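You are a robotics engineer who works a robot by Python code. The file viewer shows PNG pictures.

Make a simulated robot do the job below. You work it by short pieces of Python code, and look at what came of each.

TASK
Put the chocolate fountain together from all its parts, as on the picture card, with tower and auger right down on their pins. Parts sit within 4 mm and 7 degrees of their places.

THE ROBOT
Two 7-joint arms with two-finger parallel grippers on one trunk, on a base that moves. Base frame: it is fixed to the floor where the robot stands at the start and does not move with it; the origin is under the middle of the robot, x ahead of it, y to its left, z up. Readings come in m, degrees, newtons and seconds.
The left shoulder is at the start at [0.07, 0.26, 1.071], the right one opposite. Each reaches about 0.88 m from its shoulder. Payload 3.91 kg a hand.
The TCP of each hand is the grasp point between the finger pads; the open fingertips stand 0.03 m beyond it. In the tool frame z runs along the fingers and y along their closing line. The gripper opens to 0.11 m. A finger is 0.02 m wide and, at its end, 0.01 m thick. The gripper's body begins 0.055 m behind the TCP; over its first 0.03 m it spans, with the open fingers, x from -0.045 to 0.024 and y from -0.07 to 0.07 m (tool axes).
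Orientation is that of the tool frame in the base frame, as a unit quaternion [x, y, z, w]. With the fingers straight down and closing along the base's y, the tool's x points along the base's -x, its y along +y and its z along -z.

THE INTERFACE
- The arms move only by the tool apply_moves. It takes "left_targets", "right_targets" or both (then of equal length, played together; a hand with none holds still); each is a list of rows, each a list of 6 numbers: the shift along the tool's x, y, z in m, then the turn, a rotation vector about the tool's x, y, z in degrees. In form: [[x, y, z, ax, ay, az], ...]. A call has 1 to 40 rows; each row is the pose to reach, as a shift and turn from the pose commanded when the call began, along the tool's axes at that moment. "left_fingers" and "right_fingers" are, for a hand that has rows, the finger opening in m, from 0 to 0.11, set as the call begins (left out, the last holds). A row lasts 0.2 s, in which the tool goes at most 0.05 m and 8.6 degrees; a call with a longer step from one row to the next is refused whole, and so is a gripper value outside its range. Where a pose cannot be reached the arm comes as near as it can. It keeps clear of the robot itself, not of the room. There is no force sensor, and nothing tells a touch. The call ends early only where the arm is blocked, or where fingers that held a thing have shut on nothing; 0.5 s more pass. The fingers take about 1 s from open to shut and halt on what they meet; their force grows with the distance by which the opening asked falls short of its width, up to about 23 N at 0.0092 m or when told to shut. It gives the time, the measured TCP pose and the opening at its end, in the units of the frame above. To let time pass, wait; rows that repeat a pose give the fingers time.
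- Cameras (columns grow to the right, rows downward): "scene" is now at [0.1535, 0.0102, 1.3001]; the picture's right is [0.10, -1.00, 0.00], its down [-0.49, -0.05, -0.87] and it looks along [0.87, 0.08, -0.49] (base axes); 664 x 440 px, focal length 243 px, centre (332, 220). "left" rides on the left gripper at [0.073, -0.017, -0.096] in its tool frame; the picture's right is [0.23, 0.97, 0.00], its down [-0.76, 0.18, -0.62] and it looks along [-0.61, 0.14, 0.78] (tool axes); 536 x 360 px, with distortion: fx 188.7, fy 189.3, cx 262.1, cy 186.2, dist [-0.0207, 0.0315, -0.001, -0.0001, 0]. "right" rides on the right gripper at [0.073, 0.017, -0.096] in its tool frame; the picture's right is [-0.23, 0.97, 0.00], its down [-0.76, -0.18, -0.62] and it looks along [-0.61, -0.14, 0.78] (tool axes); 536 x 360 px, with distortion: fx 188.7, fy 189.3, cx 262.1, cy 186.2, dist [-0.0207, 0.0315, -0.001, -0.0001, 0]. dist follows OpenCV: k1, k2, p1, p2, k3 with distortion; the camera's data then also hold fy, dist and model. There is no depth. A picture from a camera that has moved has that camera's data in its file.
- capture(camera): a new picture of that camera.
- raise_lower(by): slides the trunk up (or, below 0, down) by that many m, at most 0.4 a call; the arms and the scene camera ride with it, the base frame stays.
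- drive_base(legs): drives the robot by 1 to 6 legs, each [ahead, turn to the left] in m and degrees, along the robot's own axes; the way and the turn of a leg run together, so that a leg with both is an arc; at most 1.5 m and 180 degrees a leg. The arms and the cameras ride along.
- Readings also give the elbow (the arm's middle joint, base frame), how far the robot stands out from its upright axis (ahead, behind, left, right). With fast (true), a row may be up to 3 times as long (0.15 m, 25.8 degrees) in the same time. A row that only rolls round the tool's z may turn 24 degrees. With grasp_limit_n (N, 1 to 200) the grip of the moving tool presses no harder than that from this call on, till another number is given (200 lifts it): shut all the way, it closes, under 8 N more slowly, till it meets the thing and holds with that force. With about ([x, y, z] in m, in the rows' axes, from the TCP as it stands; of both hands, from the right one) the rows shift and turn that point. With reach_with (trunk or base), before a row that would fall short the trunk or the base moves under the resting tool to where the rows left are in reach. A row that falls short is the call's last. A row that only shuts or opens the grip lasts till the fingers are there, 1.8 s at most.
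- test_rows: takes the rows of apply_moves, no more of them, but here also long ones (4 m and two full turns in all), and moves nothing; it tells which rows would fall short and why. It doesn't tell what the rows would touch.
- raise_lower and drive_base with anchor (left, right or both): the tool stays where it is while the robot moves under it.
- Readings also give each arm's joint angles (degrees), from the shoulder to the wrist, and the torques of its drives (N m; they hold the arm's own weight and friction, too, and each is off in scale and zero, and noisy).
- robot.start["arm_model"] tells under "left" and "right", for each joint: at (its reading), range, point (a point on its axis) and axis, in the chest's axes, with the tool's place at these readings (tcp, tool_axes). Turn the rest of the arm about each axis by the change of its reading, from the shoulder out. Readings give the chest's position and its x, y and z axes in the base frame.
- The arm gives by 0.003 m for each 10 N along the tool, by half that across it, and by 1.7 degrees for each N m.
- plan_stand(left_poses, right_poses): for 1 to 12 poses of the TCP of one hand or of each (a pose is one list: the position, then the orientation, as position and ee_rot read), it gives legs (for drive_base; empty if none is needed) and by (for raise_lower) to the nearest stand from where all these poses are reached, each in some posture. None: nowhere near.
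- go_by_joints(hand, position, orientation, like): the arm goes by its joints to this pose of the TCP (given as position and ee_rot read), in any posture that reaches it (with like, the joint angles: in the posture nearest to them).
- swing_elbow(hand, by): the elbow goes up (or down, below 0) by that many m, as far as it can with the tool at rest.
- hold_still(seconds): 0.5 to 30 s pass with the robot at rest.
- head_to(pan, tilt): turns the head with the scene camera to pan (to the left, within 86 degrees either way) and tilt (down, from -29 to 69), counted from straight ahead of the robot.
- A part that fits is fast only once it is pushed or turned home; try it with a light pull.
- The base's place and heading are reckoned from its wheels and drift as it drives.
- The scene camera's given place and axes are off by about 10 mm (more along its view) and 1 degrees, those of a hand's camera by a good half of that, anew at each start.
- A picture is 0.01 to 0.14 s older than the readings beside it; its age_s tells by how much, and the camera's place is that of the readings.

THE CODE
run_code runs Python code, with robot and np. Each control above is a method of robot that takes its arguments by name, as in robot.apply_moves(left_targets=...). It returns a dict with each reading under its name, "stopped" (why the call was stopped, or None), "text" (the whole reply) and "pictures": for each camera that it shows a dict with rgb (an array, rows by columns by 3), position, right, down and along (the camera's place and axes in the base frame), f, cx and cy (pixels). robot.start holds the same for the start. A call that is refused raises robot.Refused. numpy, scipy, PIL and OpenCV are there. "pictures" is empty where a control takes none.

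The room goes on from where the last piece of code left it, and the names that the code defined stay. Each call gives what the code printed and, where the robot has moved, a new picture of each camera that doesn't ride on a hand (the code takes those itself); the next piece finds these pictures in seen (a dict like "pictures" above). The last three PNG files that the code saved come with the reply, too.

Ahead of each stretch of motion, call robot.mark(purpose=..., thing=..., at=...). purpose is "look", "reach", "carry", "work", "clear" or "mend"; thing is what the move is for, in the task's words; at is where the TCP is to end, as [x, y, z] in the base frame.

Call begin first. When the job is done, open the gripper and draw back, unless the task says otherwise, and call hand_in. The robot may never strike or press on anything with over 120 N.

Request:
begin()

```text
The code runs in /workdir/runs/start0.
t: 0.0
left_position: [0.5103, 0.243, 1.0588]
left_ee_rot: [0.0, 1.0, 0.0, 0.0]
left_opening: 0.1102
left_joint angles: [135.3, 27.1, -115.5, 97.0, -83.6, 38.8, 152.9]
left_joint torques: [18.71, -3.68, 6.43, -4.29, 0.14, -0.1, -0.13]
left_elbow: [0.3246, 0.4101, 1.3097]
right_position: [0.4289, -0.1556, 1.1147]
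right_ee_rot: [0.001, 1.0, 0.0, 0.002]
right_opening: 0.1101
right_joint angles: [165.7, 8.1, -146.7, 111.3, -27.8, 57.7, -172.5]
right_joint torques: [12.58, 1.68, 1.94, -5.93, 0.07, 0.07, 0.0]
right_elbow: [0.188, -0.2943, 1.4317]
trunk travel left (down, up): [-0.581, 0.359]
robot x, y, heading: [0.0031, -0.0006, -0.1]
stands out: [0.563, 0.284, 0.486, 0.366]
chest position: [-0.0008, 0.0004, 1.0704]
chest axes: [[1.0, 0.0, -0.0002], [0.0, 1.0, -0.0001], [0.0002, 0.0001, 1.0]]
head pan, tilt: [5.6, 29.6]
at 0 s; pictures: scene
```

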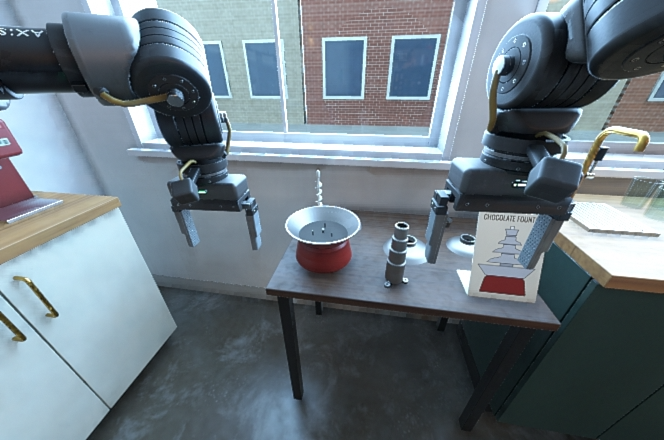

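```python
from PIL import Image
import cv2, json
def save(p,name,scale=1,crop=None):
    im=Image.fromarray(p['rgb'] if isinstance(p,dict) else p)
    if crop: im=im.crop(crop)
    if scale!=1: im=im.resize((int(im.width*scale),int(im.height*scale)),Image.BICUBIC)
    im.save(name)
print(robot.start.keys())
print(robot.start['arm_model'])
s0=robot.capture(camera='scene')
l0=robot.capture(camera='left')
r0=robot.capture(camera='right')
print(s0['text'])
for k,c in (('scene',s0),('left',l0),('right',r0)):
    print({a:b for a,b in c['pictures'][k].items() if a!='rgb'})
save(s0['pictures']['scene'],'s.png',4,(260,150,580,340))
save(l0['pictures']['left'],'l.png',2)
save(r0['pictures']['right'],'r.png',2)
```

```text
dict_keys(['stopped', 'text', 't', 'left_position', 'left_ee_rot', 'left_opening', 'left_joint angles', 'left_joint torques', 'left_elbow', 'right_position', 'right_ee_rot', 'right_opening', 'right_joint angles', 'right_joint torques', 'right_elbow', 'trunk travel left (down, up)', 'robot x, y, heading', 'stands out', 'chest position', 'chest axes', 'head pan, tilt', 'pictures', 'arm_model'])
{'left': {'at': [135.31, 27.14, -115.46, 96.98, -83.65, 38.83, 152.9], 'range': [[-66.0, 170.0], [-23.0, 147.0], [-147.0, 147.0], [2.0, 144.0], [-84.0, 84.0], [-115.0, 115.0], [-172.0, 172.0]], 'point': [[0.0698, 0.1877, 0.0001], [0.0698, 0.2601, 0.0001], [0.1409, 0.3119, 0.0719], [0.3251, 0.4078, 0.2392], [0.466, 0.2208, 0.2387], [0.5093, 0.243, 0.1783], [0.5093, 0.243, 0.1233]], 'axis': [[0.0, -1.0, -0.0001], [-0.711, 0.0, 0.7032], [-0.6257, -0.4562, -0.6327], [0.5041, 0.3825, -0.7743], [-0.6935, -0.3551, -0.6269], [-0.4558, 0.8901, 0.0001], [0.0002, 0.0, 1.0]], 'slides': [False, False, False, False, False, False, False], 'tcp': [0.5093, 0.243, -0.0117], 'tool_axes': [[-1.0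, -0.0004, 0.0002], [-0.0004, 1.0, 0.0], [-0.0002, 0.0, -1.0]]}, 'right': {'at': [165.71, 8.07, -146.68, 111.27, -27.76, 57.72, -172.46], 'range': [[-66.0, 170.0], [-23.0, 147.0], [-147.0, 147.0], [2.0, 144.0], [-84.0, 84.0], [-115.0, 115.0], [-172.0, 172.0]], 'point': [[0.0698, -0.1878, 0.0001], [0.0698, -0.2602, 0.0001], [0.0976, -0.2761, 0.109], [0.188, -0.2965, 0.3591], [0.363, -0.165, 0.2761], [0.4281, -0.1566, 0.2348], [0.4282, -0.1565, 0.1798]], 'axis': [[0.0, -1.0, -0.0001], [0.9691, 0.0, -0.2468], [0.2443, -0.1404, 0.9595], [-0.5034, 0.8273, 0.2493], [0.5283, 0.0665, 0.8464], [-0.1271, 0.9919, 0.0014], [0.0017, 0.0017, -1.0]], 'slides': [False, False, False, False, False, False, False], 'tcp': [0.4284, -0.1563, 0.0448], 'tool_axes': [[-1.0, 0.0042, -0.0017], [0.0042, 1.0, 0.0017], [0.0017, 0.0017, -1.0]]}}
taken
{'position': array([0.1535, 0.0102, 1.3001]), 'right': array([ 0.0975, -0.9952,  0.    ]), 'down': array([-0.491 , -0.0482, -0.8698]), 'along': array([ 0.8657,  0.0848, -0.4933]), 'f': 242.6, 'cx': 332.0, 'cy': 220.0, 'age_s': 0.042}
{'position': array([0.4373, 0.2265, 1.1549]), 'right': array([-2.271e-01,  9.739e-01, -5.000e-04]), 'down': array([0.7624, 0.1782, 0.6221]), 'along': array([ 0.606 ,  0.1408, -0.783 ]), 'f': 188.7, 'cx': 262.1, 'cy': 186.2, 'fy': 189.3, 'dist': array([-0.0207,  0.0315, -0.001 , -0.0001,  0.    ]), 'model': 'radial', 'age_s': 0.037}
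{'position': array([ 0.3558, -0.1391,  1.2109]), 'right': array([0.2329, 0.9725, 0.0019]), 'down': array([ 0.7591, -0.183 ,  0.6248]), 'along': array([ 0.608 , -0.144 , -0.7809]), 'f': 188.7, 'cx': 262.1, 'cy': 186.2, 'fy': 189.3, 'dist': array([-0.0207,  0.0315, -0.001 , -0.0001,  0.    ]), 'model': 'radial', 'age_s': 0.019}
at 0 s; pictures: s.png, l.png, r.png
```

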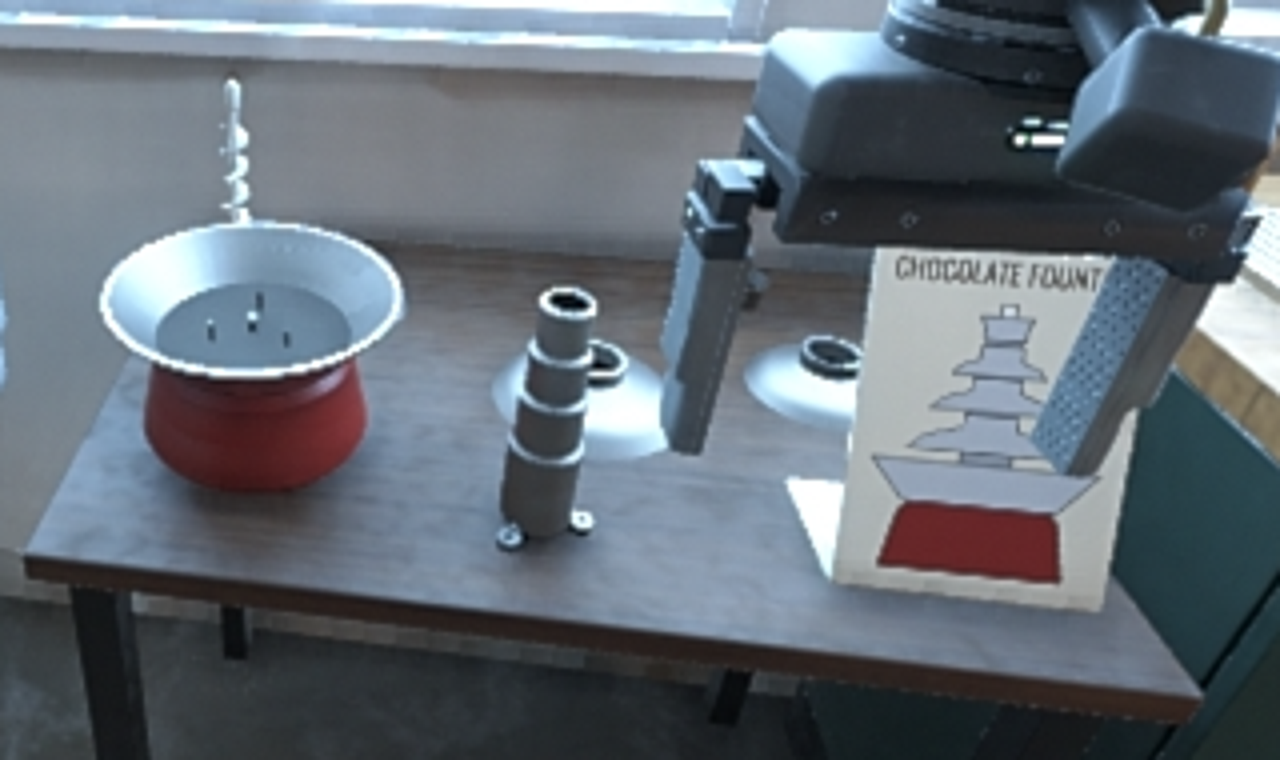

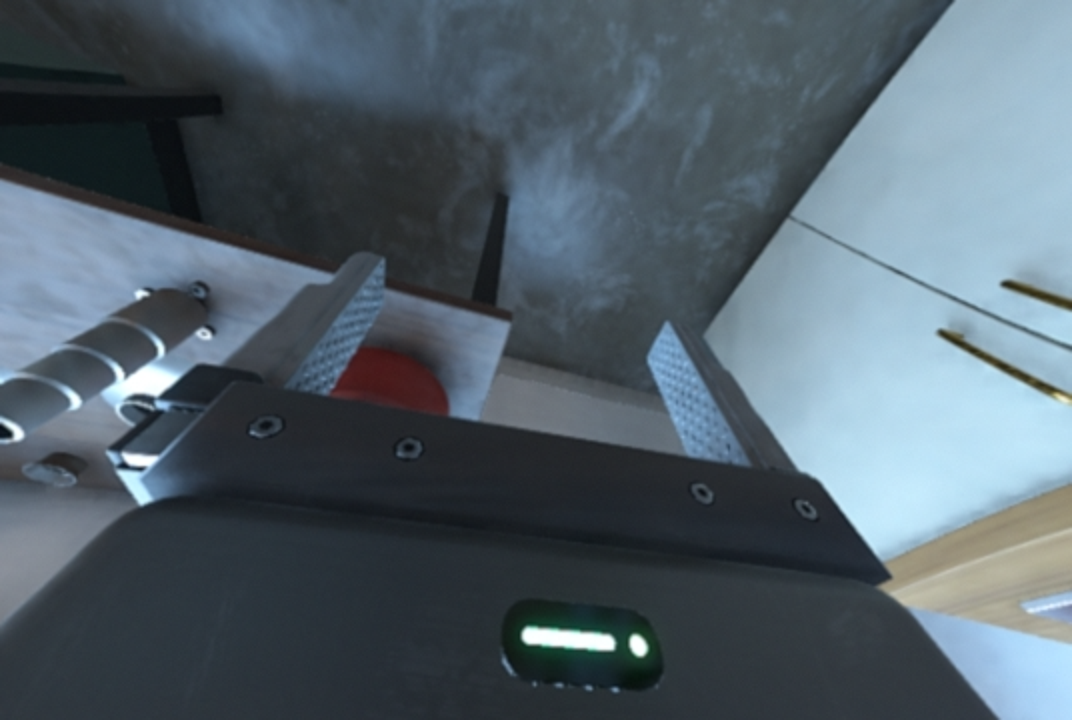

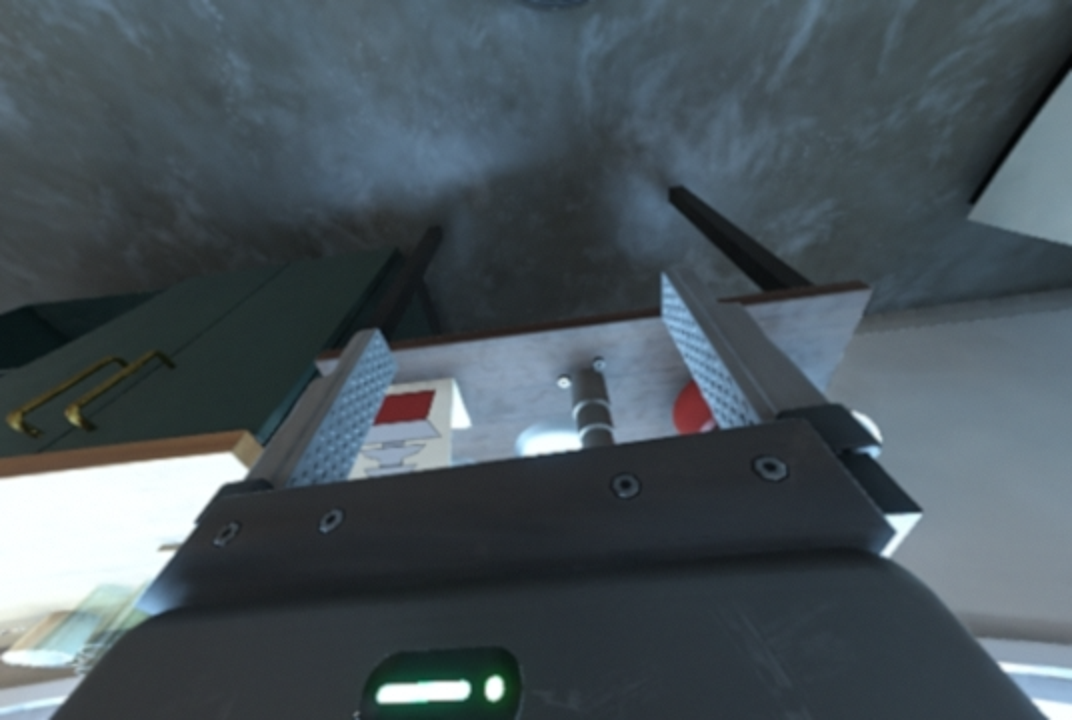

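```python
from scipy.spatial.transform import Rotation as Rot, Slerp
from scipy.optimize import least_squares
def camR(p): return np.array([p['right'],p['down'],p['along']],float).T
def Kof(p): return np.array([[p['f'],0,p['cx']],[0,p.get('fy',p['f']),p['cy']],[0,0,1.]])
def ray(p,uv):
    d=p.get('dist',None); d=np.zeros(5) if d is None else np.array(d,float)
    n=cv2.undistortPoints(np.array(uv,float).reshape(1,1,2),Kof(p),d).ravel()
    v=camR(p)@np.array([n[0],n[1],1]); return np.array(p['position'],float),v/np.linalg.norm(v)
def proj(p,X):
    X=np.atleast_2d(np.array(X,float)); Y=(X-p['position'])@camR(p)
    d=p.get('dist',None); d=np.zeros(5) if d is None else np.array(d,float)
    uv,_=cv2.projectPoints(Y,np.zeros(3),np.zeros(3),Kof(p),d); return uv.reshape(-1,2)
def onz(p,uv,z):
    o,v=ray(p,uv); return o+v*(z-o[2])/v[2]
def tri(*obs):
    A=np.zeros((3,3));b=np.zeros(3)
    for p,uv in obs:
        o,v=ray(p,uv); M=np.eye(3)-np.outer(v,v); A+=M;b+=M@o
    X=np.linalg.solve(A,b)
    return X.round(4),[ (proj(p,X)[0]-uv).round(1) for p,uv in obs]
def zoom(p,name,crop,scale,grid=10,pts=None):
    x0,y0,x1,y1=crop
    a=p['rgb'] if isinstance(p,dict) else p
    im=cv2.resize(a[y0:y1,x0:x1],None,fx=scale,fy=scale,interpolation=cv2.INTER_CUBIC)
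    im=np.ascontiguousarray(im)
    if grid:
        for x in range((x0//grid+1)*grid,x1,grid):
            X=int((x-x0+.5)*scale); cv2.line(im,(X,0),(X,8),(255,255,0),1); cv2.putText(im,str(x),(X-12,20),0,.4,(255,255,0),1)
        for y in range((y0//grid+1)*grid,y1,grid):
            Y=int((y-y0+.5)*scale); cv2.line(im,(0,Y),(8,Y),(255,255,0),1); cv2.putText(im,str(y),(10,Y+4),0,.4,(255,255,0),1)
    if pts is not None:
        for u,v in pts:
            cv2.circle(im,(int(round((u-x0+.5)*scale)),int(round((v-y0+.5)*scale))),1,(0,255,0),-1)
    Image.fromarray(im).save(name)
S0=s0['pictures']['scene'];L0=l0['pictures']['left'];R0=r0['pictures']['right']
np.set_printoptions(precision=4,suppress=True)
print('corner',tri((S0,(266,288.5)),(L0,(255.5,160)),(R0,(435,144))))
print('foot near',tri((S0,(387,284)),(L0,(99,145)),(R0,(299,181.5))))
print('foot right',tri((S0,(405,280)),(L0,(71.5,147)),(R0,(281.5,190))))
print('tower top',tri((S0,(401.5,225)),(L0,(1,215))))
zoom(S0,'s.png',(275,160,375,280),9)
zoom(S0,'s2.png',(370,200,550,310),7)
zoom(L0,'l.png',(0,120,130,260),7)
```

```text
corner (array([0.6887, 0.2677, 0.735 ]), [array([1.2, 0.2]), array([0.1, 2. ]), array([ 1.2, -2. ])])
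foot near (array([ 0.7285, -0.1074,  0.7443]), [array([0.1, 1.8]), array([-1.3,  1.9]), array([0.6, 0. ])])
foot right (array([ 0.7463, -0.1656,  0.7489]), [array([0.3, 2. ]), array([-1.4,  2. ]), array([0.8, 0.2])])
tower top (array([ 0.7659, -0.1293,  0.9384]), [array([-0.4,  2.2]), array([-3.9,  3.9])])
at 0 s; pictures: s.png, s2.png, l.png
```

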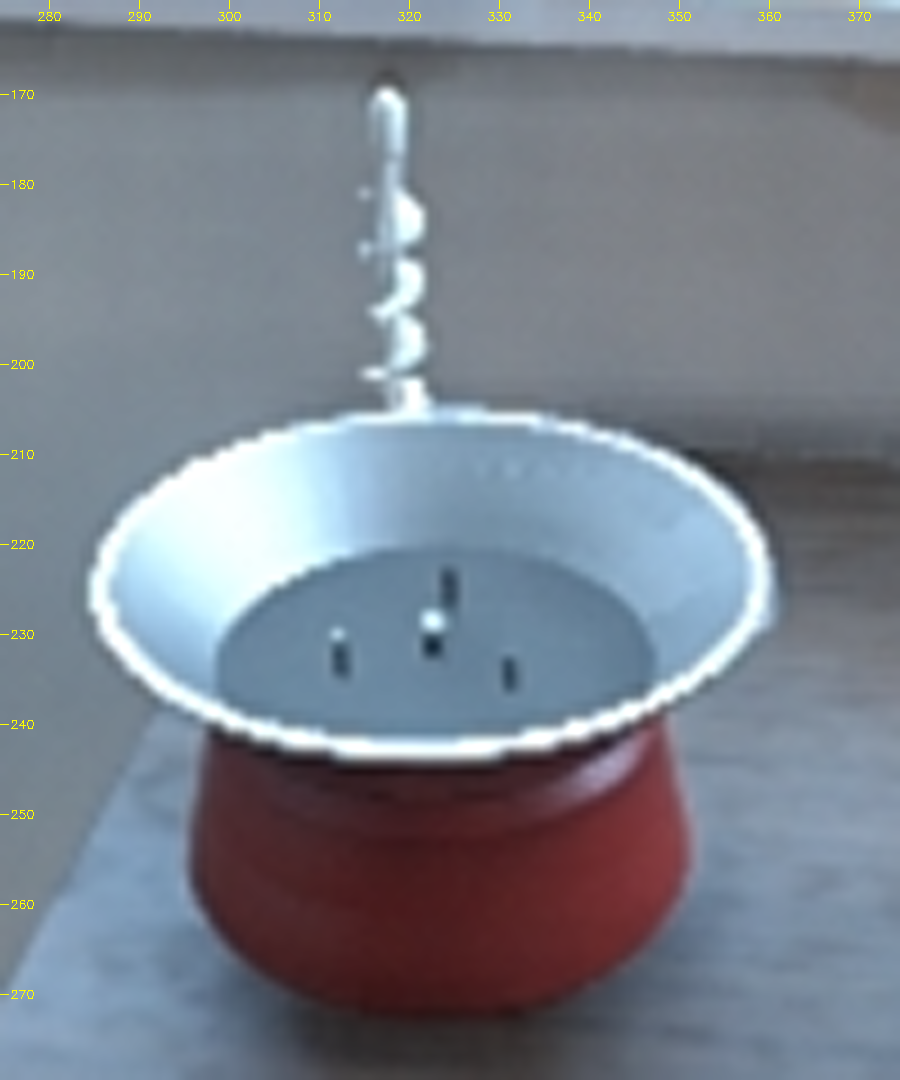

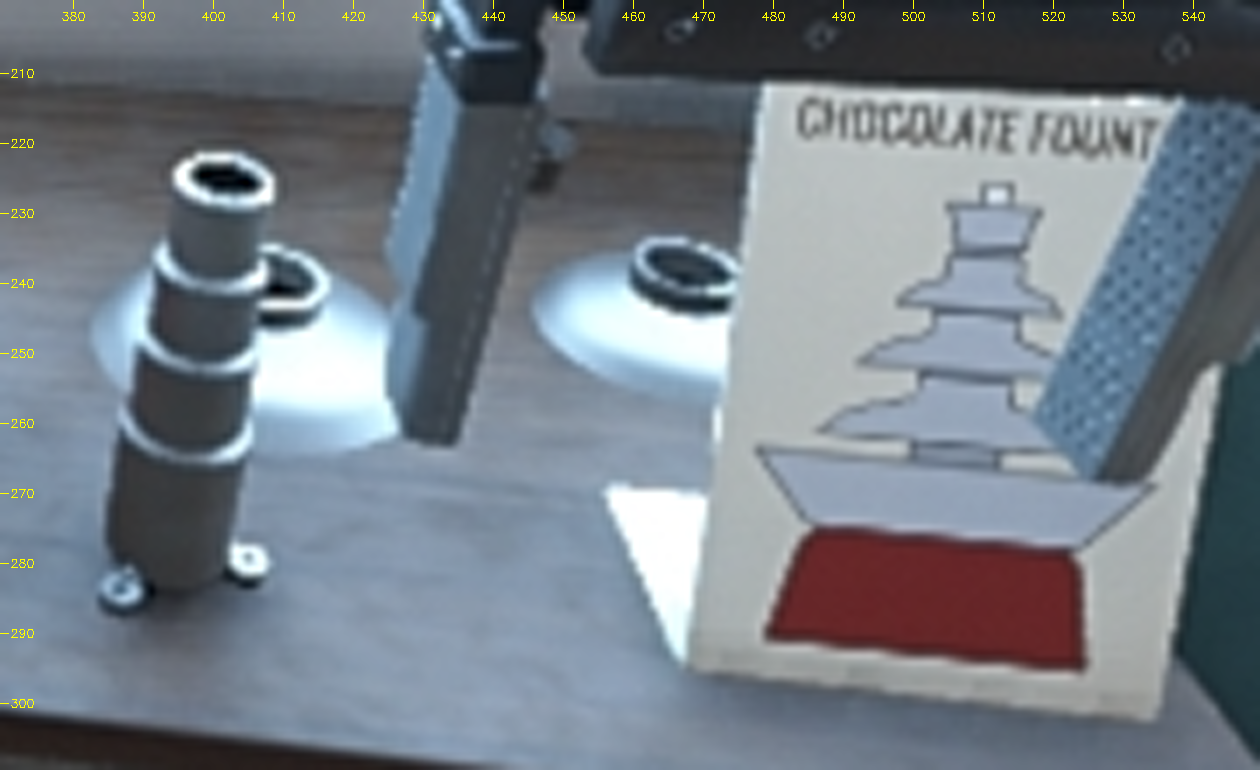

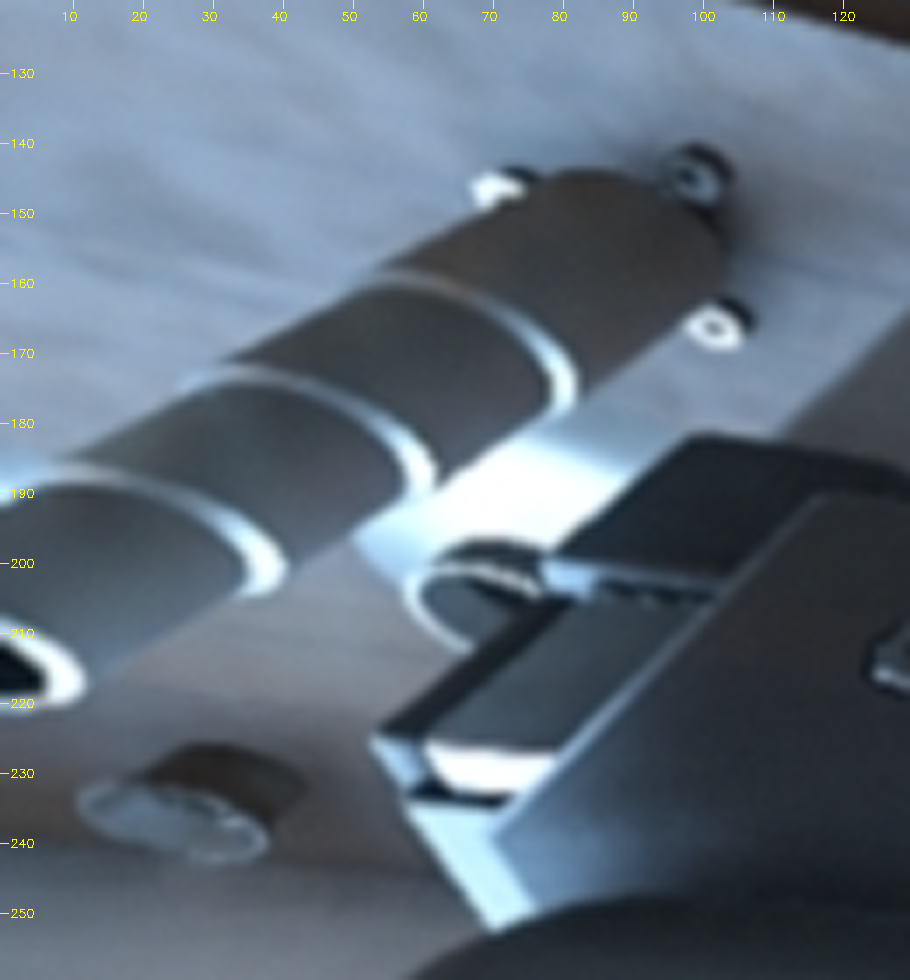

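```python
zt=0.745
for n,uv,z in [('FL',(266,288.5),zt),('FR',(560,324),zt),('BL?',(360,210),zt),('BR?',(470,217),zt),
 ('card L',(468,295),zt),('card R',(535,302),zt),('card back',(456,269),zt),
 ('tierA top',(408,239),zt+.04),('tierA left',(382.5,247),zt),('tierA front',(410,264),zt),
 ('tierB top',(467.5,238),zt+.035),('tierB left',(445.5,244),zt),('crown',(446,220),zt+.03),
 ('base front',(324,272.5),zt),('base l',(295.5,255),zt),('base r',(351.5,254),zt),('tierC edge',(361,227),zt)]:
    print(n,onz(S0,uv,z))
print('crown',tri((S0,(444,219.5)),(L0,(24,237))))
for z in (.82,.83,.84,.85): print(z,onz(S0,(322.5,232),z))
for z in (.93,.95,.97,1.0): print('auger',z,onz(S0,(317.5,170),z))
save(S0,'s.png',2)
```

```text
FL [0.6798 0.2671 0.745 ]
FR [ 0.6321 -0.5481  0.745 ]
BL? [ 1.2422 -0.0239  0.745 ]
BR? [ 1.2202 -0.5428  0.745 ]
card L [ 0.7132 -0.3452  0.745 ]
card R [ 0.7044 -0.5286  0.745 ]
card back [ 0.8309 -0.3496  0.745 ]
tierA top [ 0.9405 -0.2015  0.785 ]
tierA left [ 0.9355 -0.11    0.745 ]
tierA front [ 0.8424 -0.1978  0.745 ]
tierB top [ 0.9774 -0.4323  0.78  ]
tierB left [ 0.9801 -0.3592  0.745 ]
crown [ 1.1238 -0.3973  0.775 ]
base front [0.7694 0.0975 0.745 ]
base l [0.8534 0.2144 0.745 ]
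base r [0.8796 0.0084 0.745 ]
tierC edge [ 1.0778 -0.0279  0.745 ]
crown (array([ 1.0978, -0.3786,  0.7828]), [array([-0.2,  1.7]), array([-2. ,  2.4])])
0.82 [0.9033 0.1189 0.82  ]
0.83 [0.8877 0.1166 0.83  ]
0.84 [0.8721 0.1143 0.84  ]
0.85 [0.8564 0.1121 0.85  ]
auger 0.93 [1.2862 0.1919 0.93  ]
auger 0.95 [1.2249 0.1821 0.95  ]
auger 0.97 [1.1637 0.1723 0.97  ]
auger 1.0 [1.0719 0.1576 1.    ]
at 0 s; pictures: s.png
```

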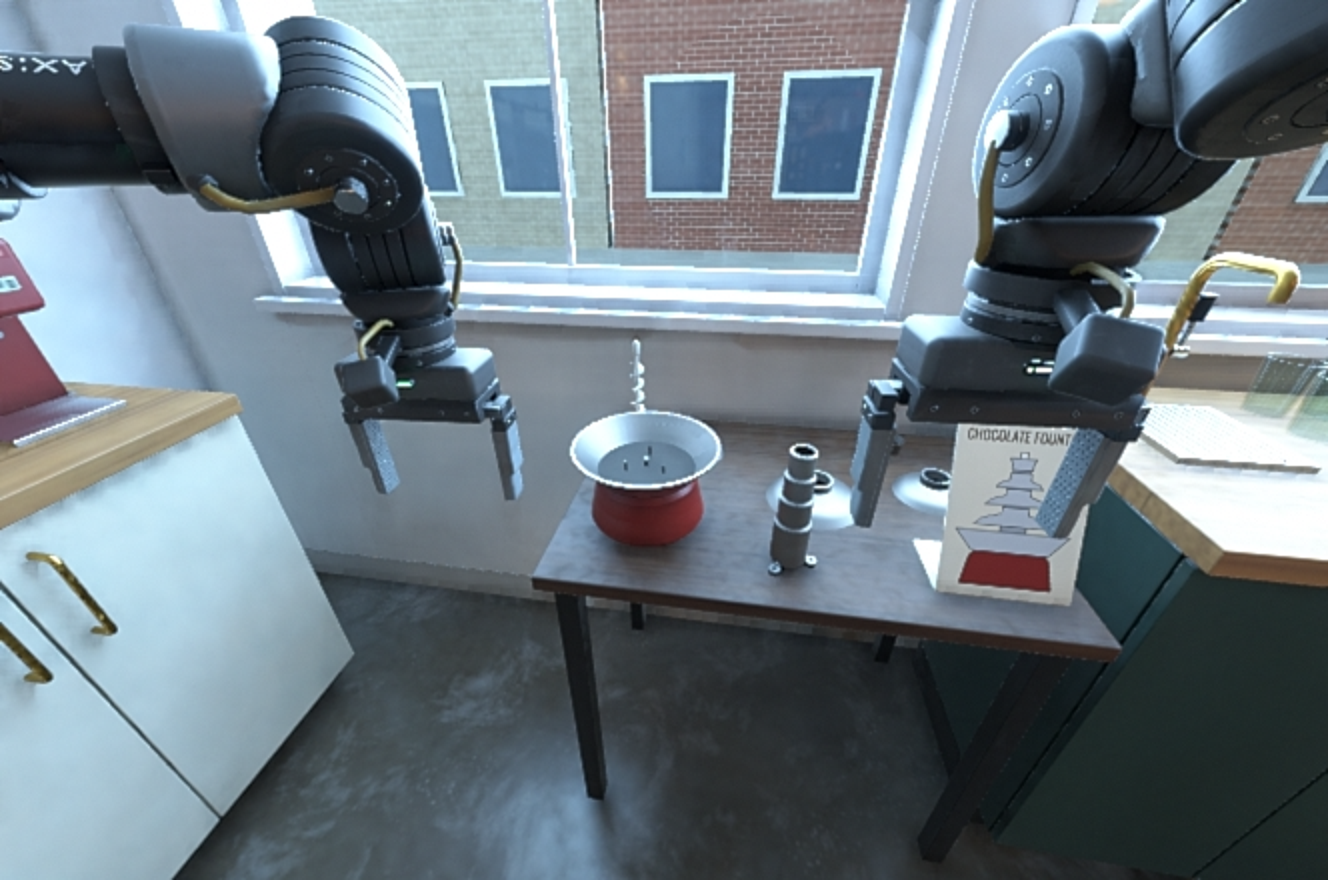

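```python
robot.mark(purpose='look',thing='chocolate fountain parts on the table',at=[0.4289,-0.1556,1.1147])
r=robot.head_to(pan=0,tilt=46)
print(r['text'])
s1=robot.capture(camera='scene');S1=s1['pictures']['scene']
print({a:b for a,b in S1.items() if a!='rgb'})
print('leg',onz(S0,(298,399),0),onz(S0,(466,430),0),'counter',onz(S0,(606,278),.9),onz(S0,(119,197),.9))
for z in (0,.1,.2,.3): print(onz(R0,(276,4),z))
```

```text
t: 1.2
left_position: [0.5103, 0.243, 1.0588]
left_ee_rot: [0.0, 1.0, 0.0, 0.0]
left_opening: 0.1102
left_joint angles: [135.3, 27.1, -115.5, 97.0, -83.6, 38.8, 152.9]
left_joint torques: [18.59, -3.85, 6.47, -4.36, 0.14, -0.13, -0.13]
left_elbow: [0.3246, 0.4101, 1.3097]
right_position: [0.4289, -0.1556, 1.1147]
right_ee_rot: [0.001, 1.0, 0.0, 0.002]
right_opening: 0.1101
right_joint angles: [165.7, 8.1, -146.7, 111.3, -27.8, 57.7, -172.5]
right_joint torques: [12.25, 1.9, 1.86, -5.88, 0.03, 0.09, -0.01]
right_elbow: [0.188, -0.2943, 1.4317]
trunk travel left (down, up): [-0.581, 0.359]
robot x, y, heading: [0.0031, -0.0006, -0.1]
stands out: [0.563, 0.284, 0.486, 0.366]
chest position: [-0.0008, 0.0004, 1.0704]
chest axes: [[1.0, 0.0, -0.0002], [0.0, 1.0, -0.0001], [0.0002, 0.0001, 1.0]]
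head pan, tilt: [0.0, 45.9]
{'position': array([0.1413, 0.0002, 1.2721]), 'right': array([ 0.0008, -1.    ,  0.0001]), 'down': array([-0.7185, -0.0006, -0.6955]), 'along': array([ 0.6955,  0.0005, -0.7185]), 'f': 242.6, 'cx': 332.0, 'cy': 220.0, 'age_s': 0.037}
leg [0.7145 0.2263 0.    ] [ 0.6694 -0.5183  0.    ] counter [ 0.6433 -0.5893  0.9   ] [0.9585 0.9482 0.9   ]
[ 0.2694 -0.0498  0.    ]
[ 0.2765 -0.0572  0.1   ]
[ 0.2836 -0.0646  0.2   ]
[ 0.2908 -0.072   0.3   ]
at 1 s; pictures: scene
```

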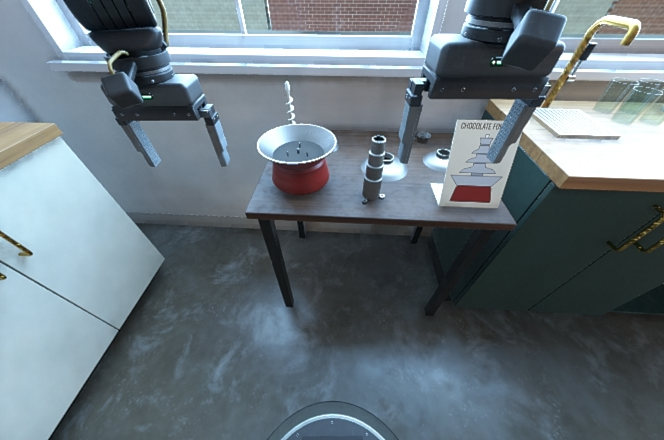

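```python
AM=robot.start['arm_model']
def fk(hand,q,chest=(0,0,0),full=False):
    m=AM[hand]; R=np.eye(3); t=np.zeros(3); pts=[]
    for i in range(7):
        p=np.array(m['point'][i]); a=np.array(m['axis'][i]); a=a/np.linalg.norm(a)
        pts.append(R@p+t+chest)
        Ri=Rot.from_rotvec(a*np.radians(q[i]-m['at'][i])).as_matrix()
        t=t+R@(p-Ri@p); R=R@Ri
    P=R@np.array(m['tcp'])+t+chest; A=R@np.array(m['tool_axes']).T
    return (P,A,pts) if full else (P,A)
def ik(hand,P,A,chest,q0=None,w=2e-5,mid=False):
    m=AM[hand]; rg=np.array(m['range']); c=rg.mean(1); h=(rg[:,1]-rg[:,0])/2
    if q0 is None: q0=c
    q0=np.clip(q0,rg[:,0]+.5,rg[:,1]-.5)
    def f(q):
        p,a=fk(hand,q,chest)
        return np.r_[p-P,0.2*Rot.from_matrix(a@A.T).as_rotvec(),(3e-3*((q-c)/h)**3 if mid else w*(q-q0))]
    s=least_squares(f,q0,bounds=(rg[:,0],rg[:,1]),max_nfev=60)
    return s.x,np.linalg.norm(s.fun[:6])
def ori(az,tilt):
    """tool z leans 'tilt' from straight down toward azimuth az; camera (+x) on the upper/forward side. ori(180,0) is the start pose"""
    a,t=np.radians(az),np.radians(tilt); h=np.array([np.cos(a),np.sin(a),0]); u=np.array([0,0,1.])
    z=h*np.sin(t)-u*np.cos(t); x=h*np.cos(t)+u*np.sin(t); return np.array([x,np.cross(z,x),z]).T
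print(Rot.from_matrix(ori(180,0)).as_quat())
import time; t0=time.time()
ch=np.array([0.38,0,1.0704])
qR=np.array(r['right_joint angles']);qL=np.array(r['left_joint angles'])
for az in (180,150,120,90,45,0):
  for n,P in (('tower',[.76,-.135,.93]),('over',[.86,.11,1.11]),('set',[.86,.11,1.03])):
    q,e=ik('right',np.array(P),ori(az,0),ch,qR,mid=True); print('R',az,n,q.round(0),round(e,4),fk('right',q,ch,True)[2][3].round(2))
print(time.time()-t0)
```

```text
[ 0.  1.  0. -0.]
R 180 tower [ 128.   20. -111.  133.  -61.   21. -158.] 0.0 [ 0.75 -0.36  1.29]
R 180 over [ 150.  -22. -137.   70.  -19.   73. -152.] 0.0001 [ 0.64 -0.1   1.36]
R 180 set [ 141.  -21. -128.   76.  -38.   59. -161.] 0.0001 [ 0.68 -0.1   1.33]
R 150 tower [ 128.   20. -111.  133.  -60.   21. -128.] 0.0 [ 0.75 -0.36  1.29]
R 150 over [ 148.  -22. -132.   67.  -36.   73. -133.] 0.0001 [ 0.65 -0.1   1.35]
R 150 set [ 138.  -20. -122.   73.  -51.   57. -139.] 0.0001 [ 0.69 -0.1   1.32]
R 120 tower [ 128.   20. -111.  133.  -60.   21.  -98.] 0.0 [ 0.75 -0.36  1.29]
R 120 over [ 147.  -23. -130.   66.  -44.   72. -109.] 0.0002 [ 0.65 -0.09  1.35]
R 120 set [ 137.  -20. -120.   72.  -56.   55. -112.] 0.0001 [ 0.7  -0.11  1.31]
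R 90 tower [ 128.   20. -111.  133.  -60.   21.  -68.] 0.0 [ 0.75 -0.36  1.29]
R 90 over [ 147.  -23. -129.   65.  -47.   72.  -82.] 0.0002 [ 0.65 -0.09  1.34]
R 90 set [ 136.  -20. -119.   72.  -58.   55.  -84.] 0.0001 [ 0.7  -0.11  1.31]
R 45 tower [ 128.   20. -111.  133.  -60.   21.  -23.] 0.0 [ 0.75 -0.36  1.29]
R 45 over [ 147.  -23. -129.   65.  -47.   72.  -37.] 0.0002 [ 0.65 -0.09  1.34]
R 45 set [ 136.  -20. -119.   71.  -58.   55.  -39.] 0.0001 [ 0.7  -0.11  1.31]
R 0 tower [ 128.   20. -111.  133.  -60.   21.   22.] 0.0 [ 0.75 -0.36  1.29]
R 0 over [ 147.  -23. -129.   65.  -47.   72.    8.] 0.0002 [ 0.65 -0.09  1.34]
R 0 set [ 136.  -20. -119.   71.  -58.   55.    6.] 0.0001 [ 0.7  -0.11  1.31]
0.5484271049499512
at 1 s; pictures: none, as the robot has not moved
```

```python
def ikb(hand,P,A,stand,q0=None,mid=True):
    x,y,hd,z=stand; Rz=Rot.from_euler('z',hd,degrees=True).as_matrix(); c=np.array([x,y,z])
    q,e=ik(hand,Rz.T@(np.array(P)-c),Rz.T@A,np.zeros(3),q0,mid=mid)
    return q,e,Rz@fk(hand,q,np.zeros(3),True)[2][3]+c
for stand in ((.377,.04,12,1.07),(.377,.04,12,1.2)):
  print(stand)
  for n,P,az,tl in (('tower',[.76,-.135,.93],150,0),('over',[.86,.11,1.11],150,0),('set',[.86,.11,1.03],150,0),
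     ('A',[.94,-.2,.785],10,55),('A over',[.86,.11,1.1],60,55),('A set',[.86,.11,.93],60,55),
     ('B',[.98,-.43,.78],-40,40),('B td',[.98,-.43,.78],0,0),('B set',[.86,.11,.97],50,40),
     ('C',[1.08,.02,.78],30,0),('C',[1.08,.02,.78],60,30),('crown',[1.1,-.38,.77],0,0),('crown',[1.1,-.38,.77],-10,30),('crown over',[.86,.11,1.14],50,30),
     ('aug',[1.15,.17,.96],40,30),('aug over',[.86,.11,1.3],50,30),('aug over',[.86,.11,1.3],50,60)):
    q,e,el=ikb('right',P,ori(az,tl),stand,qR); print('R',n,az,tl,q.round(0),round(e,4),el.round(2))
  for n,P,az,tl in (('aug',[1.15,.17,.96],-20,45),('aug',[1.15,.17,.96],-20,70),('aug over',[.86,.11,1.3],-40,45),('aug over',[.86,.11,1.3],-40,70),('aug set',[.86,.11,1.07],-40,45)):
    q,e,el=ikb('left',P,ori(az,tl),stand,qL); print('L',n,az,tl,q.round(0),round(e,4),el.round(2))
```

```text
(0.377, 0.04, 12, 1.07)
R tower 150 0 [ 151.   25. -147.  144.  -37.   19. -129.] 0.0067 [ 0.72 -0.3   1.36]
R over 150 0 [ 147.   -2. -124.   86.  -57.   59. -140.] 0.0001 [ 0.71 -0.12  1.38]
R set 150 0 [ 137.    1. -119.   94.  -59.   45. -134.] 0.0001 [ 0.76 -0.12  1.34]
R A 10 55 [ 109.  -23. -147.  144.  -84.  -19. -172.] 0.3822 [0.79 0.03 1.16]
R A over 60 55 [124.  31. -89. 128. -54. -12. -33.] 0.0 [ 0.81 -0.31  1.26]
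R A set 60 55 [ 98.  31. -93. 134. -49. -38. -46.] 0.0 [ 0.86 -0.29  1.12]
R B -40 40 [ 104.   -7. -147.  144.  -84.   -8. -172.] 0.3955 [ 0.85 -0.06  1.14]
R B td 0 0 [ 102.  -14. -147.  144.  -84.  -19. -172.] 0.5209 [ 0.83 -0.02  1.12]
R B set 50 40 [ 121.   19. -104.  128.  -57.  -17.  -18.] 0.0 [ 0.83 -0.23  1.25]
R C 30 0 [  97.   -0. -132.   42.  -65.   35.  -61.] 0.0001 [ 0.86 -0.1   1.1 ]
R C 60 30 [ 86.  29. -96.  76. -52.  -1. -91.] 0.0 [ 0.87 -0.28  1.04]
R crown 0 0 [ 110.   -7. -147.  144.  -84.  -34. -172.] 0.5429 [ 0.84 -0.06  1.18]
R crown -10 30 [ 111.  -13. -147.  144.  -84.  -20. -172.] 0.4952 [ 0.82 -0.03  1.18]
R crown over 50 30 [ 141.   17. -101.  107.  -61.   23.  -27.] 0.0 [ 0.75 -0.23  1.36]
R aug 40 30 [ 107.   -9. -127.   30.  -50.   33.  -60.] 0.0002 [ 0.83 -0.04  1.16]
R aug over 50 30 [ 158.    9. -111.   78.  -64.   50.  -44.] 0.0001 [ 0.66 -0.2   1.42]
R aug over 50 60 [145.  26. -87. 106. -61.   7. -28.] 0.0 [ 0.72 -0.29  1.36]
L aug -20 45 [ 92. -19.   8.   2.  -8. -57. 172.] 0.0388 [0.77 0.27 1.12]
L aug -20 70 [ 86. -13.  10.   2. -27. -29. 172.] 0.0791 [0.77 0.31 1.07]
L aug over -40 45 [ 142.   -8. -147.   37.  -84.  115.  172.] 0.2896 [0.65 0.3  1.35]
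L aug over -40 70 [ 121.  -11. -119.    2.  -84.  115.  172.] 0.2787 [0.73 0.28 1.25]
L aug set -40 45 [ 115.  -10. -147.   32.  -84.  115.  172.] 0.2854 [0.75 0.3  1.2 ]
(0.377, 0.04, 12, 1.2)
R tower 150 0 [ 124.   24. -147.  144.  -40.   -9. -128.] 0.002 [ 0.83 -0.27  1.38]
R over 150 0 [ 131.    2. -117.   98.  -59.   37. -132.] 0.0 [ 0.79 -0.12  1.44]
R set 150 0 [ 121.    2. -117.  100.  -59.   26. -130.] 0.0 [ 0.82 -0.12  1.38]
R A 10 55 [ 101.  -23. -147.  144.  -84.  -21. -172.] 0.4039 [0.8  0.03 1.24]
R A over 60 55 [106.  30. -94. 134. -50. -32. -40.] 0.0001 [ 0.86 -0.29  1.29]
R A set 60 55 [ 59.  33. -75. 126. -41. -48. -85.] 0.0 [ 0.82 -0.32  1.04]
R B -40 40 [  97.   -3. -147.  144.  -84.  -15. -172.] 0.4139 [ 0.86 -0.08  1.22]
R B td 0 0 [  95.  -11. -147.  144.  -84.  -24. -172.] 0.5296 [ 0.84 -0.03  1.21]
R B set 50 40 [ 100.   18. -107.  127.  -57.  -37.  -26.] 0.0 [ 0.87 -0.21  1.26]
R C 30 0 [  82.   -6. -147.   26.  -48.   42.  -54.] 0.0004 [ 0.85 -0.07  1.12]
R C 60 30 [  70.   24.  -90.   62.  -45.   -4. -106.] 0.0 [ 0.86 -0.25  1.08]
R crown 0 0 [ 102.   -6. -147.  144.  -84.  -36. -172.] 0.5611 [ 0.85 -0.07  1.25]
R crown -10 30 [ 104.  -10. -147.  144.  -84.  -24. -172.] 0.5189 [ 0.84 -0.04  1.26]
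R crown over 50 30 [ 128.   17. -103.  120.  -58.    3.  -21.] 0.0 [ 0.81 -0.22  1.42]
R aug 40 30 [  93.   -7. -115.   28.  -49.   16.  -70.] 0.0002 [ 0.85 -0.05  1.21]
R aug over 50 30 [ 144.   17. -101.  103.  -61.   27.  -29.] 0.0 [ 0.73 -0.23  1.5 ]
R aug over 50 60 [135.  27. -91. 126. -58. -12. -19.] 0.0 [ 0.77 -0.29  1.45]
L aug -20 45 [ 80. -19.   2.   2. -10. -44. 172.] 0.0342 [0.77 0.27 1.17]
L aug -20 70 [ 43. -21.   5.  62. -15. -41. 165.] 0.0 [0.68 0.23 0.97]
L aug over -40 45 [ 130.   -9. -147.   39.  -84.  115.  172.] 0.2867 [0.7  0.3  1.42]
L aug over -40 70 [ 107.  -13. -117.    2.  -84.  115.  172.] 0.2722 [0.76 0.27 1.29]
L aug set -40 45 [ 87. -18.  41.   2. -54. -98. 172.] 0.2179 [0.77 0.29 1.21]
at 1 s; pictures: none, as the robot has not moved
```

```python
qs=np.array([125,15,-110,100,-55,20,0.])
for stand in ((.34,.025,8,1.07),(.36,.02,6,1.07)):
  print(stand)
  for n,P,az,tl in (('tower',[.76,-.135,.93],150,0),('over',[.86,.11,1.11],150,0),('set',[.86,.11,1.03],150,0),
     ('A',[.94,-.2,.785],10,55),('A over',[.86,.11,1.1],60,55),('A set',[.86,.11,.93],60,55),
     ('B',[.98,-.43,.78],-40,40),('B td',[.98,-.43,.78],0,0),('B set',[.86,.11,.97],50,40),
     ('C',[1.08,.02,.78],30,0),('C',[1.08,.02,.78],45,30),('crown',[1.1,-.38,.77],0,0),('crown',[1.1,-.38,.77],-10,30),('crown over',[.86,.11,1.14],50,30),
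     ('aug',[1.15,.17,.96],30,45),('aug over',[.86,.11,1.3],50,45)):
    q,e,el=ikb('right',P,ori(az,tl),stand,qs); print('R',n,az,tl,q.round(0),round(e,4),el.round(2))
  for n,P,az,tl in (('aug',[1.15,.17,.96],-20,45),('aug',[1.15,.17,.96],-20,70),('aug over',[.86,.11,1.3],-40,45),('aug over',[.86,.11,1.3],-40,70),('aug set',[.86,.11,1.07],-40,45)):
    q,e,el=ikb('left',P,ori(az,tl),stand,qs); print('L',n,az,tl,q.round(0),round(e,4),el.round(2))
```

```text
(0.34, 0.025, 8, 1.07)
R tower 150 0 [ 130.   32. -116.  135.  -64.   21. -133.] 0.0 [ 0.73 -0.36  1.27]
R over 150 0 [ 145.  -13. -135.   72.  -47.   68. -143.] 0.0001 [ 0.65 -0.09  1.36]
R set 150 0 [ 136.   -9. -125.   79.  -55.   52. -143.] 0.0001 [ 0.7  -0.1   1.32]
R A 10 55 [ 46.  57. -60. 123. -36. -61. -75.] 0.0 [ 0.66 -0.5   0.92]
R A over 60 55 [118.  25. -88. 116. -51. -10. -44.] 0.0 [ 0.77 -0.31  1.24]
R A set 60 55 [ 92.  26. -87. 121. -48. -32. -59.] 0.0 [ 0.81 -0.31  1.08]
R B -40 40 [  94.   58. -112.   97.  -69.  -40.   -4.] 0.0001 [ 0.71 -0.49  1.08]
R B td 0 0 [ 102.   48. -124.   64.  -70.   18.  -66.] 0.0 [ 0.75 -0.45  1.11]
R B set 50 40 [ 116.   15. -101.  116.  -55.  -14.  -30.] 0.0 [ 0.79 -0.25  1.23]
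R C 30 0 [  93.  -12. -147.   24.  -54.   50.  -58.] 0.0216 [ 0.8  -0.08  1.06]
R C 45 30 [ 86.  15. -94.  59. -53.  -4. -84.] 0.0 [ 0.82 -0.24  1.04]
R crown 0 0 [  91.   22. -147.   21.  -56.   50.  -65.] 0.0188 [ 0.82 -0.3   1.05]
R crown -10 30 [ 82.  48. -89.  63. -57. -18. -62.] 0.0 [ 0.75 -0.44  1.03]
R crown over 50 30 [ 138.   10. -102.   95.  -59.   24.  -36.] 0.0 [ 0.71 -0.23  1.35]
R aug 30 45 [ 102.  -16. -129.   23.  -38.   20.  -49.] 0.0004 [ 0.78 -0.05  1.13]
R aug over 50 45 [148.  12. -98.  81. -60.  29. -42.] 0.0 [ 0.66 -0.24  1.39]
L aug -20 45 [ 99.  -2. -97.  32. -49.   4. -79.] 0.0001 [0.75 0.3  1.13]
L aug -20 70 [ 83.  14. -78.  64. -23. -23. -94.] 0.0 [0.73 0.41 1.03]
L aug over -40 45 [146.  17. -97.  83. -59.  31. -49.] 0.0 [0.57 0.4  1.38]
L aug over -40 70 [131.  28. -79. 104. -53.  -2. -43.] 0.0 [0.61 0.48 1.3 ]
L aug set -40 45 [123.  24. -94. 115. -54.  -3. -39.] 0.0 [0.66 0.46 1.26]
(0.36, 0.02, 6, 1.07)
R tower 150 0 [ 130.   29. -114.  136.  -63.   21. -129.] 0.0001 [ 0.75 -0.36  1.28]
R over 150 0 [ 146.  -14. -132.   73.  -47.   68. -141.] 0.0001 [ 0.66 -0.09  1.36]
R set 150 0 [ 137.  -11. -123.   80.  -55.   52. -140.] 0.0001 [ 0.71 -0.11  1.33]
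R A 10 55 [ 49.  55. -64. 125. -38. -63. -72.] 0.0 [ 0.68 -0.5   0.92]
R A over 60 55 [119.  22. -87. 117. -51. -11. -41.] 0.0 [ 0.78 -0.31  1.25]
R A set 60 55 [ 93.  22. -89. 122. -48. -33. -56.] 0.0 [ 0.83 -0.31  1.09]
R B -40 40 [  97.   55. -116.  101.  -70.  -40.    1.] 0.0001 [ 0.73 -0.5   1.08]
R B td 0 0 [ 103.   48. -124.   69.  -70.   16.  -62.] 0.0 [ 0.75 -0.47  1.11]
R B set 50 40 [ 117.   12. -101.  117.  -55.  -15.  -27.] 0.0 [ 0.8  -0.24  1.23]
R C 30 0 [  93.  -15. -147.   25.  -54.   50.  -57.] 0.0171 [ 0.81 -0.08  1.06]
R C 45 30 [ 86.  14. -95.  62. -53.  -6. -82.] 0.0 [ 0.83 -0.25  1.04]
R crown 0 0 [  91.   19. -147.   22.  -58.   50.  -65.] 0.0111 [ 0.83 -0.3   1.05]
R crown -10 30 [ 83.  47. -91.  68. -57. -19. -58.] 0.0 [ 0.76 -0.46  1.04]
R crown over 50 30 [ 139.    8. -101.   96.  -58.   24.  -33.] 0.0 [ 0.71 -0.23  1.35]
R aug 30 45 [ 102.  -17. -118.   25.  -43.   13.  -55.] 0.0003 [ 0.79 -0.06  1.13]
R aug over 50 45 [148.  10. -96.  82. -60.  28. -40.] 0.0 [ 0.66 -0.25  1.39]
L aug -20 45 [ 98.   9. -89.  50. -53.  -7. -76.] 0.0 [0.77 0.35 1.12]
L aug -20 70 [ 81.  21. -75.  74. -25. -29. -93.] 0.0 [0.75 0.43 1.02]
L aug over -40 45 [148.  21. -96.  89. -61.  30. -45.] 0.0 [0.59 0.41 1.38]
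L aug over -40 70 [134.  32. -79. 110. -55.  -2. -39.] 0.0 [0.62 0.49 1.31]
L aug set -40 45 [125.  27. -95. 121. -56.  -4. -34.] 0.0 [0.67 0.46 1.27]
at 1 s; pictures: none, as the robot has not moved
```

```python
robot.mark(purpose='reach',thing='tower',at=[0.80,-0.09,1.115])
r=robot.drive_base(legs=[[0.36,6]])
print(r['text'])
def cap(c): return robot.capture(camera=c)['pictures'][c]
LOG=[]
def snap(tag,cams=('scene','left','right')):
    d={'tag':tag,'st':{k:v for k,v in ST.items() if k not in('pictures','text')}}
    for c in cams: d[c]=cap(c)
    LOG.append(d); return d
ST=r
d=snap('arrive')
save(d['left'],'l.png',2);save(d['right'],'r.png',2);save(d['scene'],'s.png',2)
```

```text
t: 3.9
left_position: [0.8417, 0.3101, 1.0581]
left_ee_rot: [-0.048, 0.999, 0.0, 0.0]
left_opening: 0.1102
left_joint angles: [135.3, 27.1, -115.5, 97.0, -83.6, 38.8, 152.9]
left_joint torques: [18.7, -3.45, 6.41, -4.55, 0.11, -0.03, -0.15]
left_elbow: [0.643, 0.453, 1.3115]
right_position: [0.7997, -0.0946, 1.1137]
right_ee_rot: [-0.046, 0.999, 0.001, 0.001]
right_opening: 0.1101
right_joint angles: [165.7, 8.1, -146.7, 111.3, -27.8, 57.7, -172.5]
right_joint torques: [12.33, 1.68, 1.99, -6.07, 0.01, 0.19, -0.03]
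right_elbow: [0.5708, -0.26, 1.4292]
trunk travel left (down, up): [-0.581, 0.359]
robot x, y, heading: [0.3573, 0.02, 5.4]
stands out: [0.564, 0.284, 0.486, 0.366]
chest position: [0.3567, 0.0188, 1.0701]
chest axes: [[0.9954, 0.0959, -0.0012], [-0.0959, 0.9954, -0.0002], [0.0012, 0.0003, 1.0]]
head pan, tilt: [0.0, 45.9]
at 4 s; pictures: scene, l.png, r.png, s.png
```

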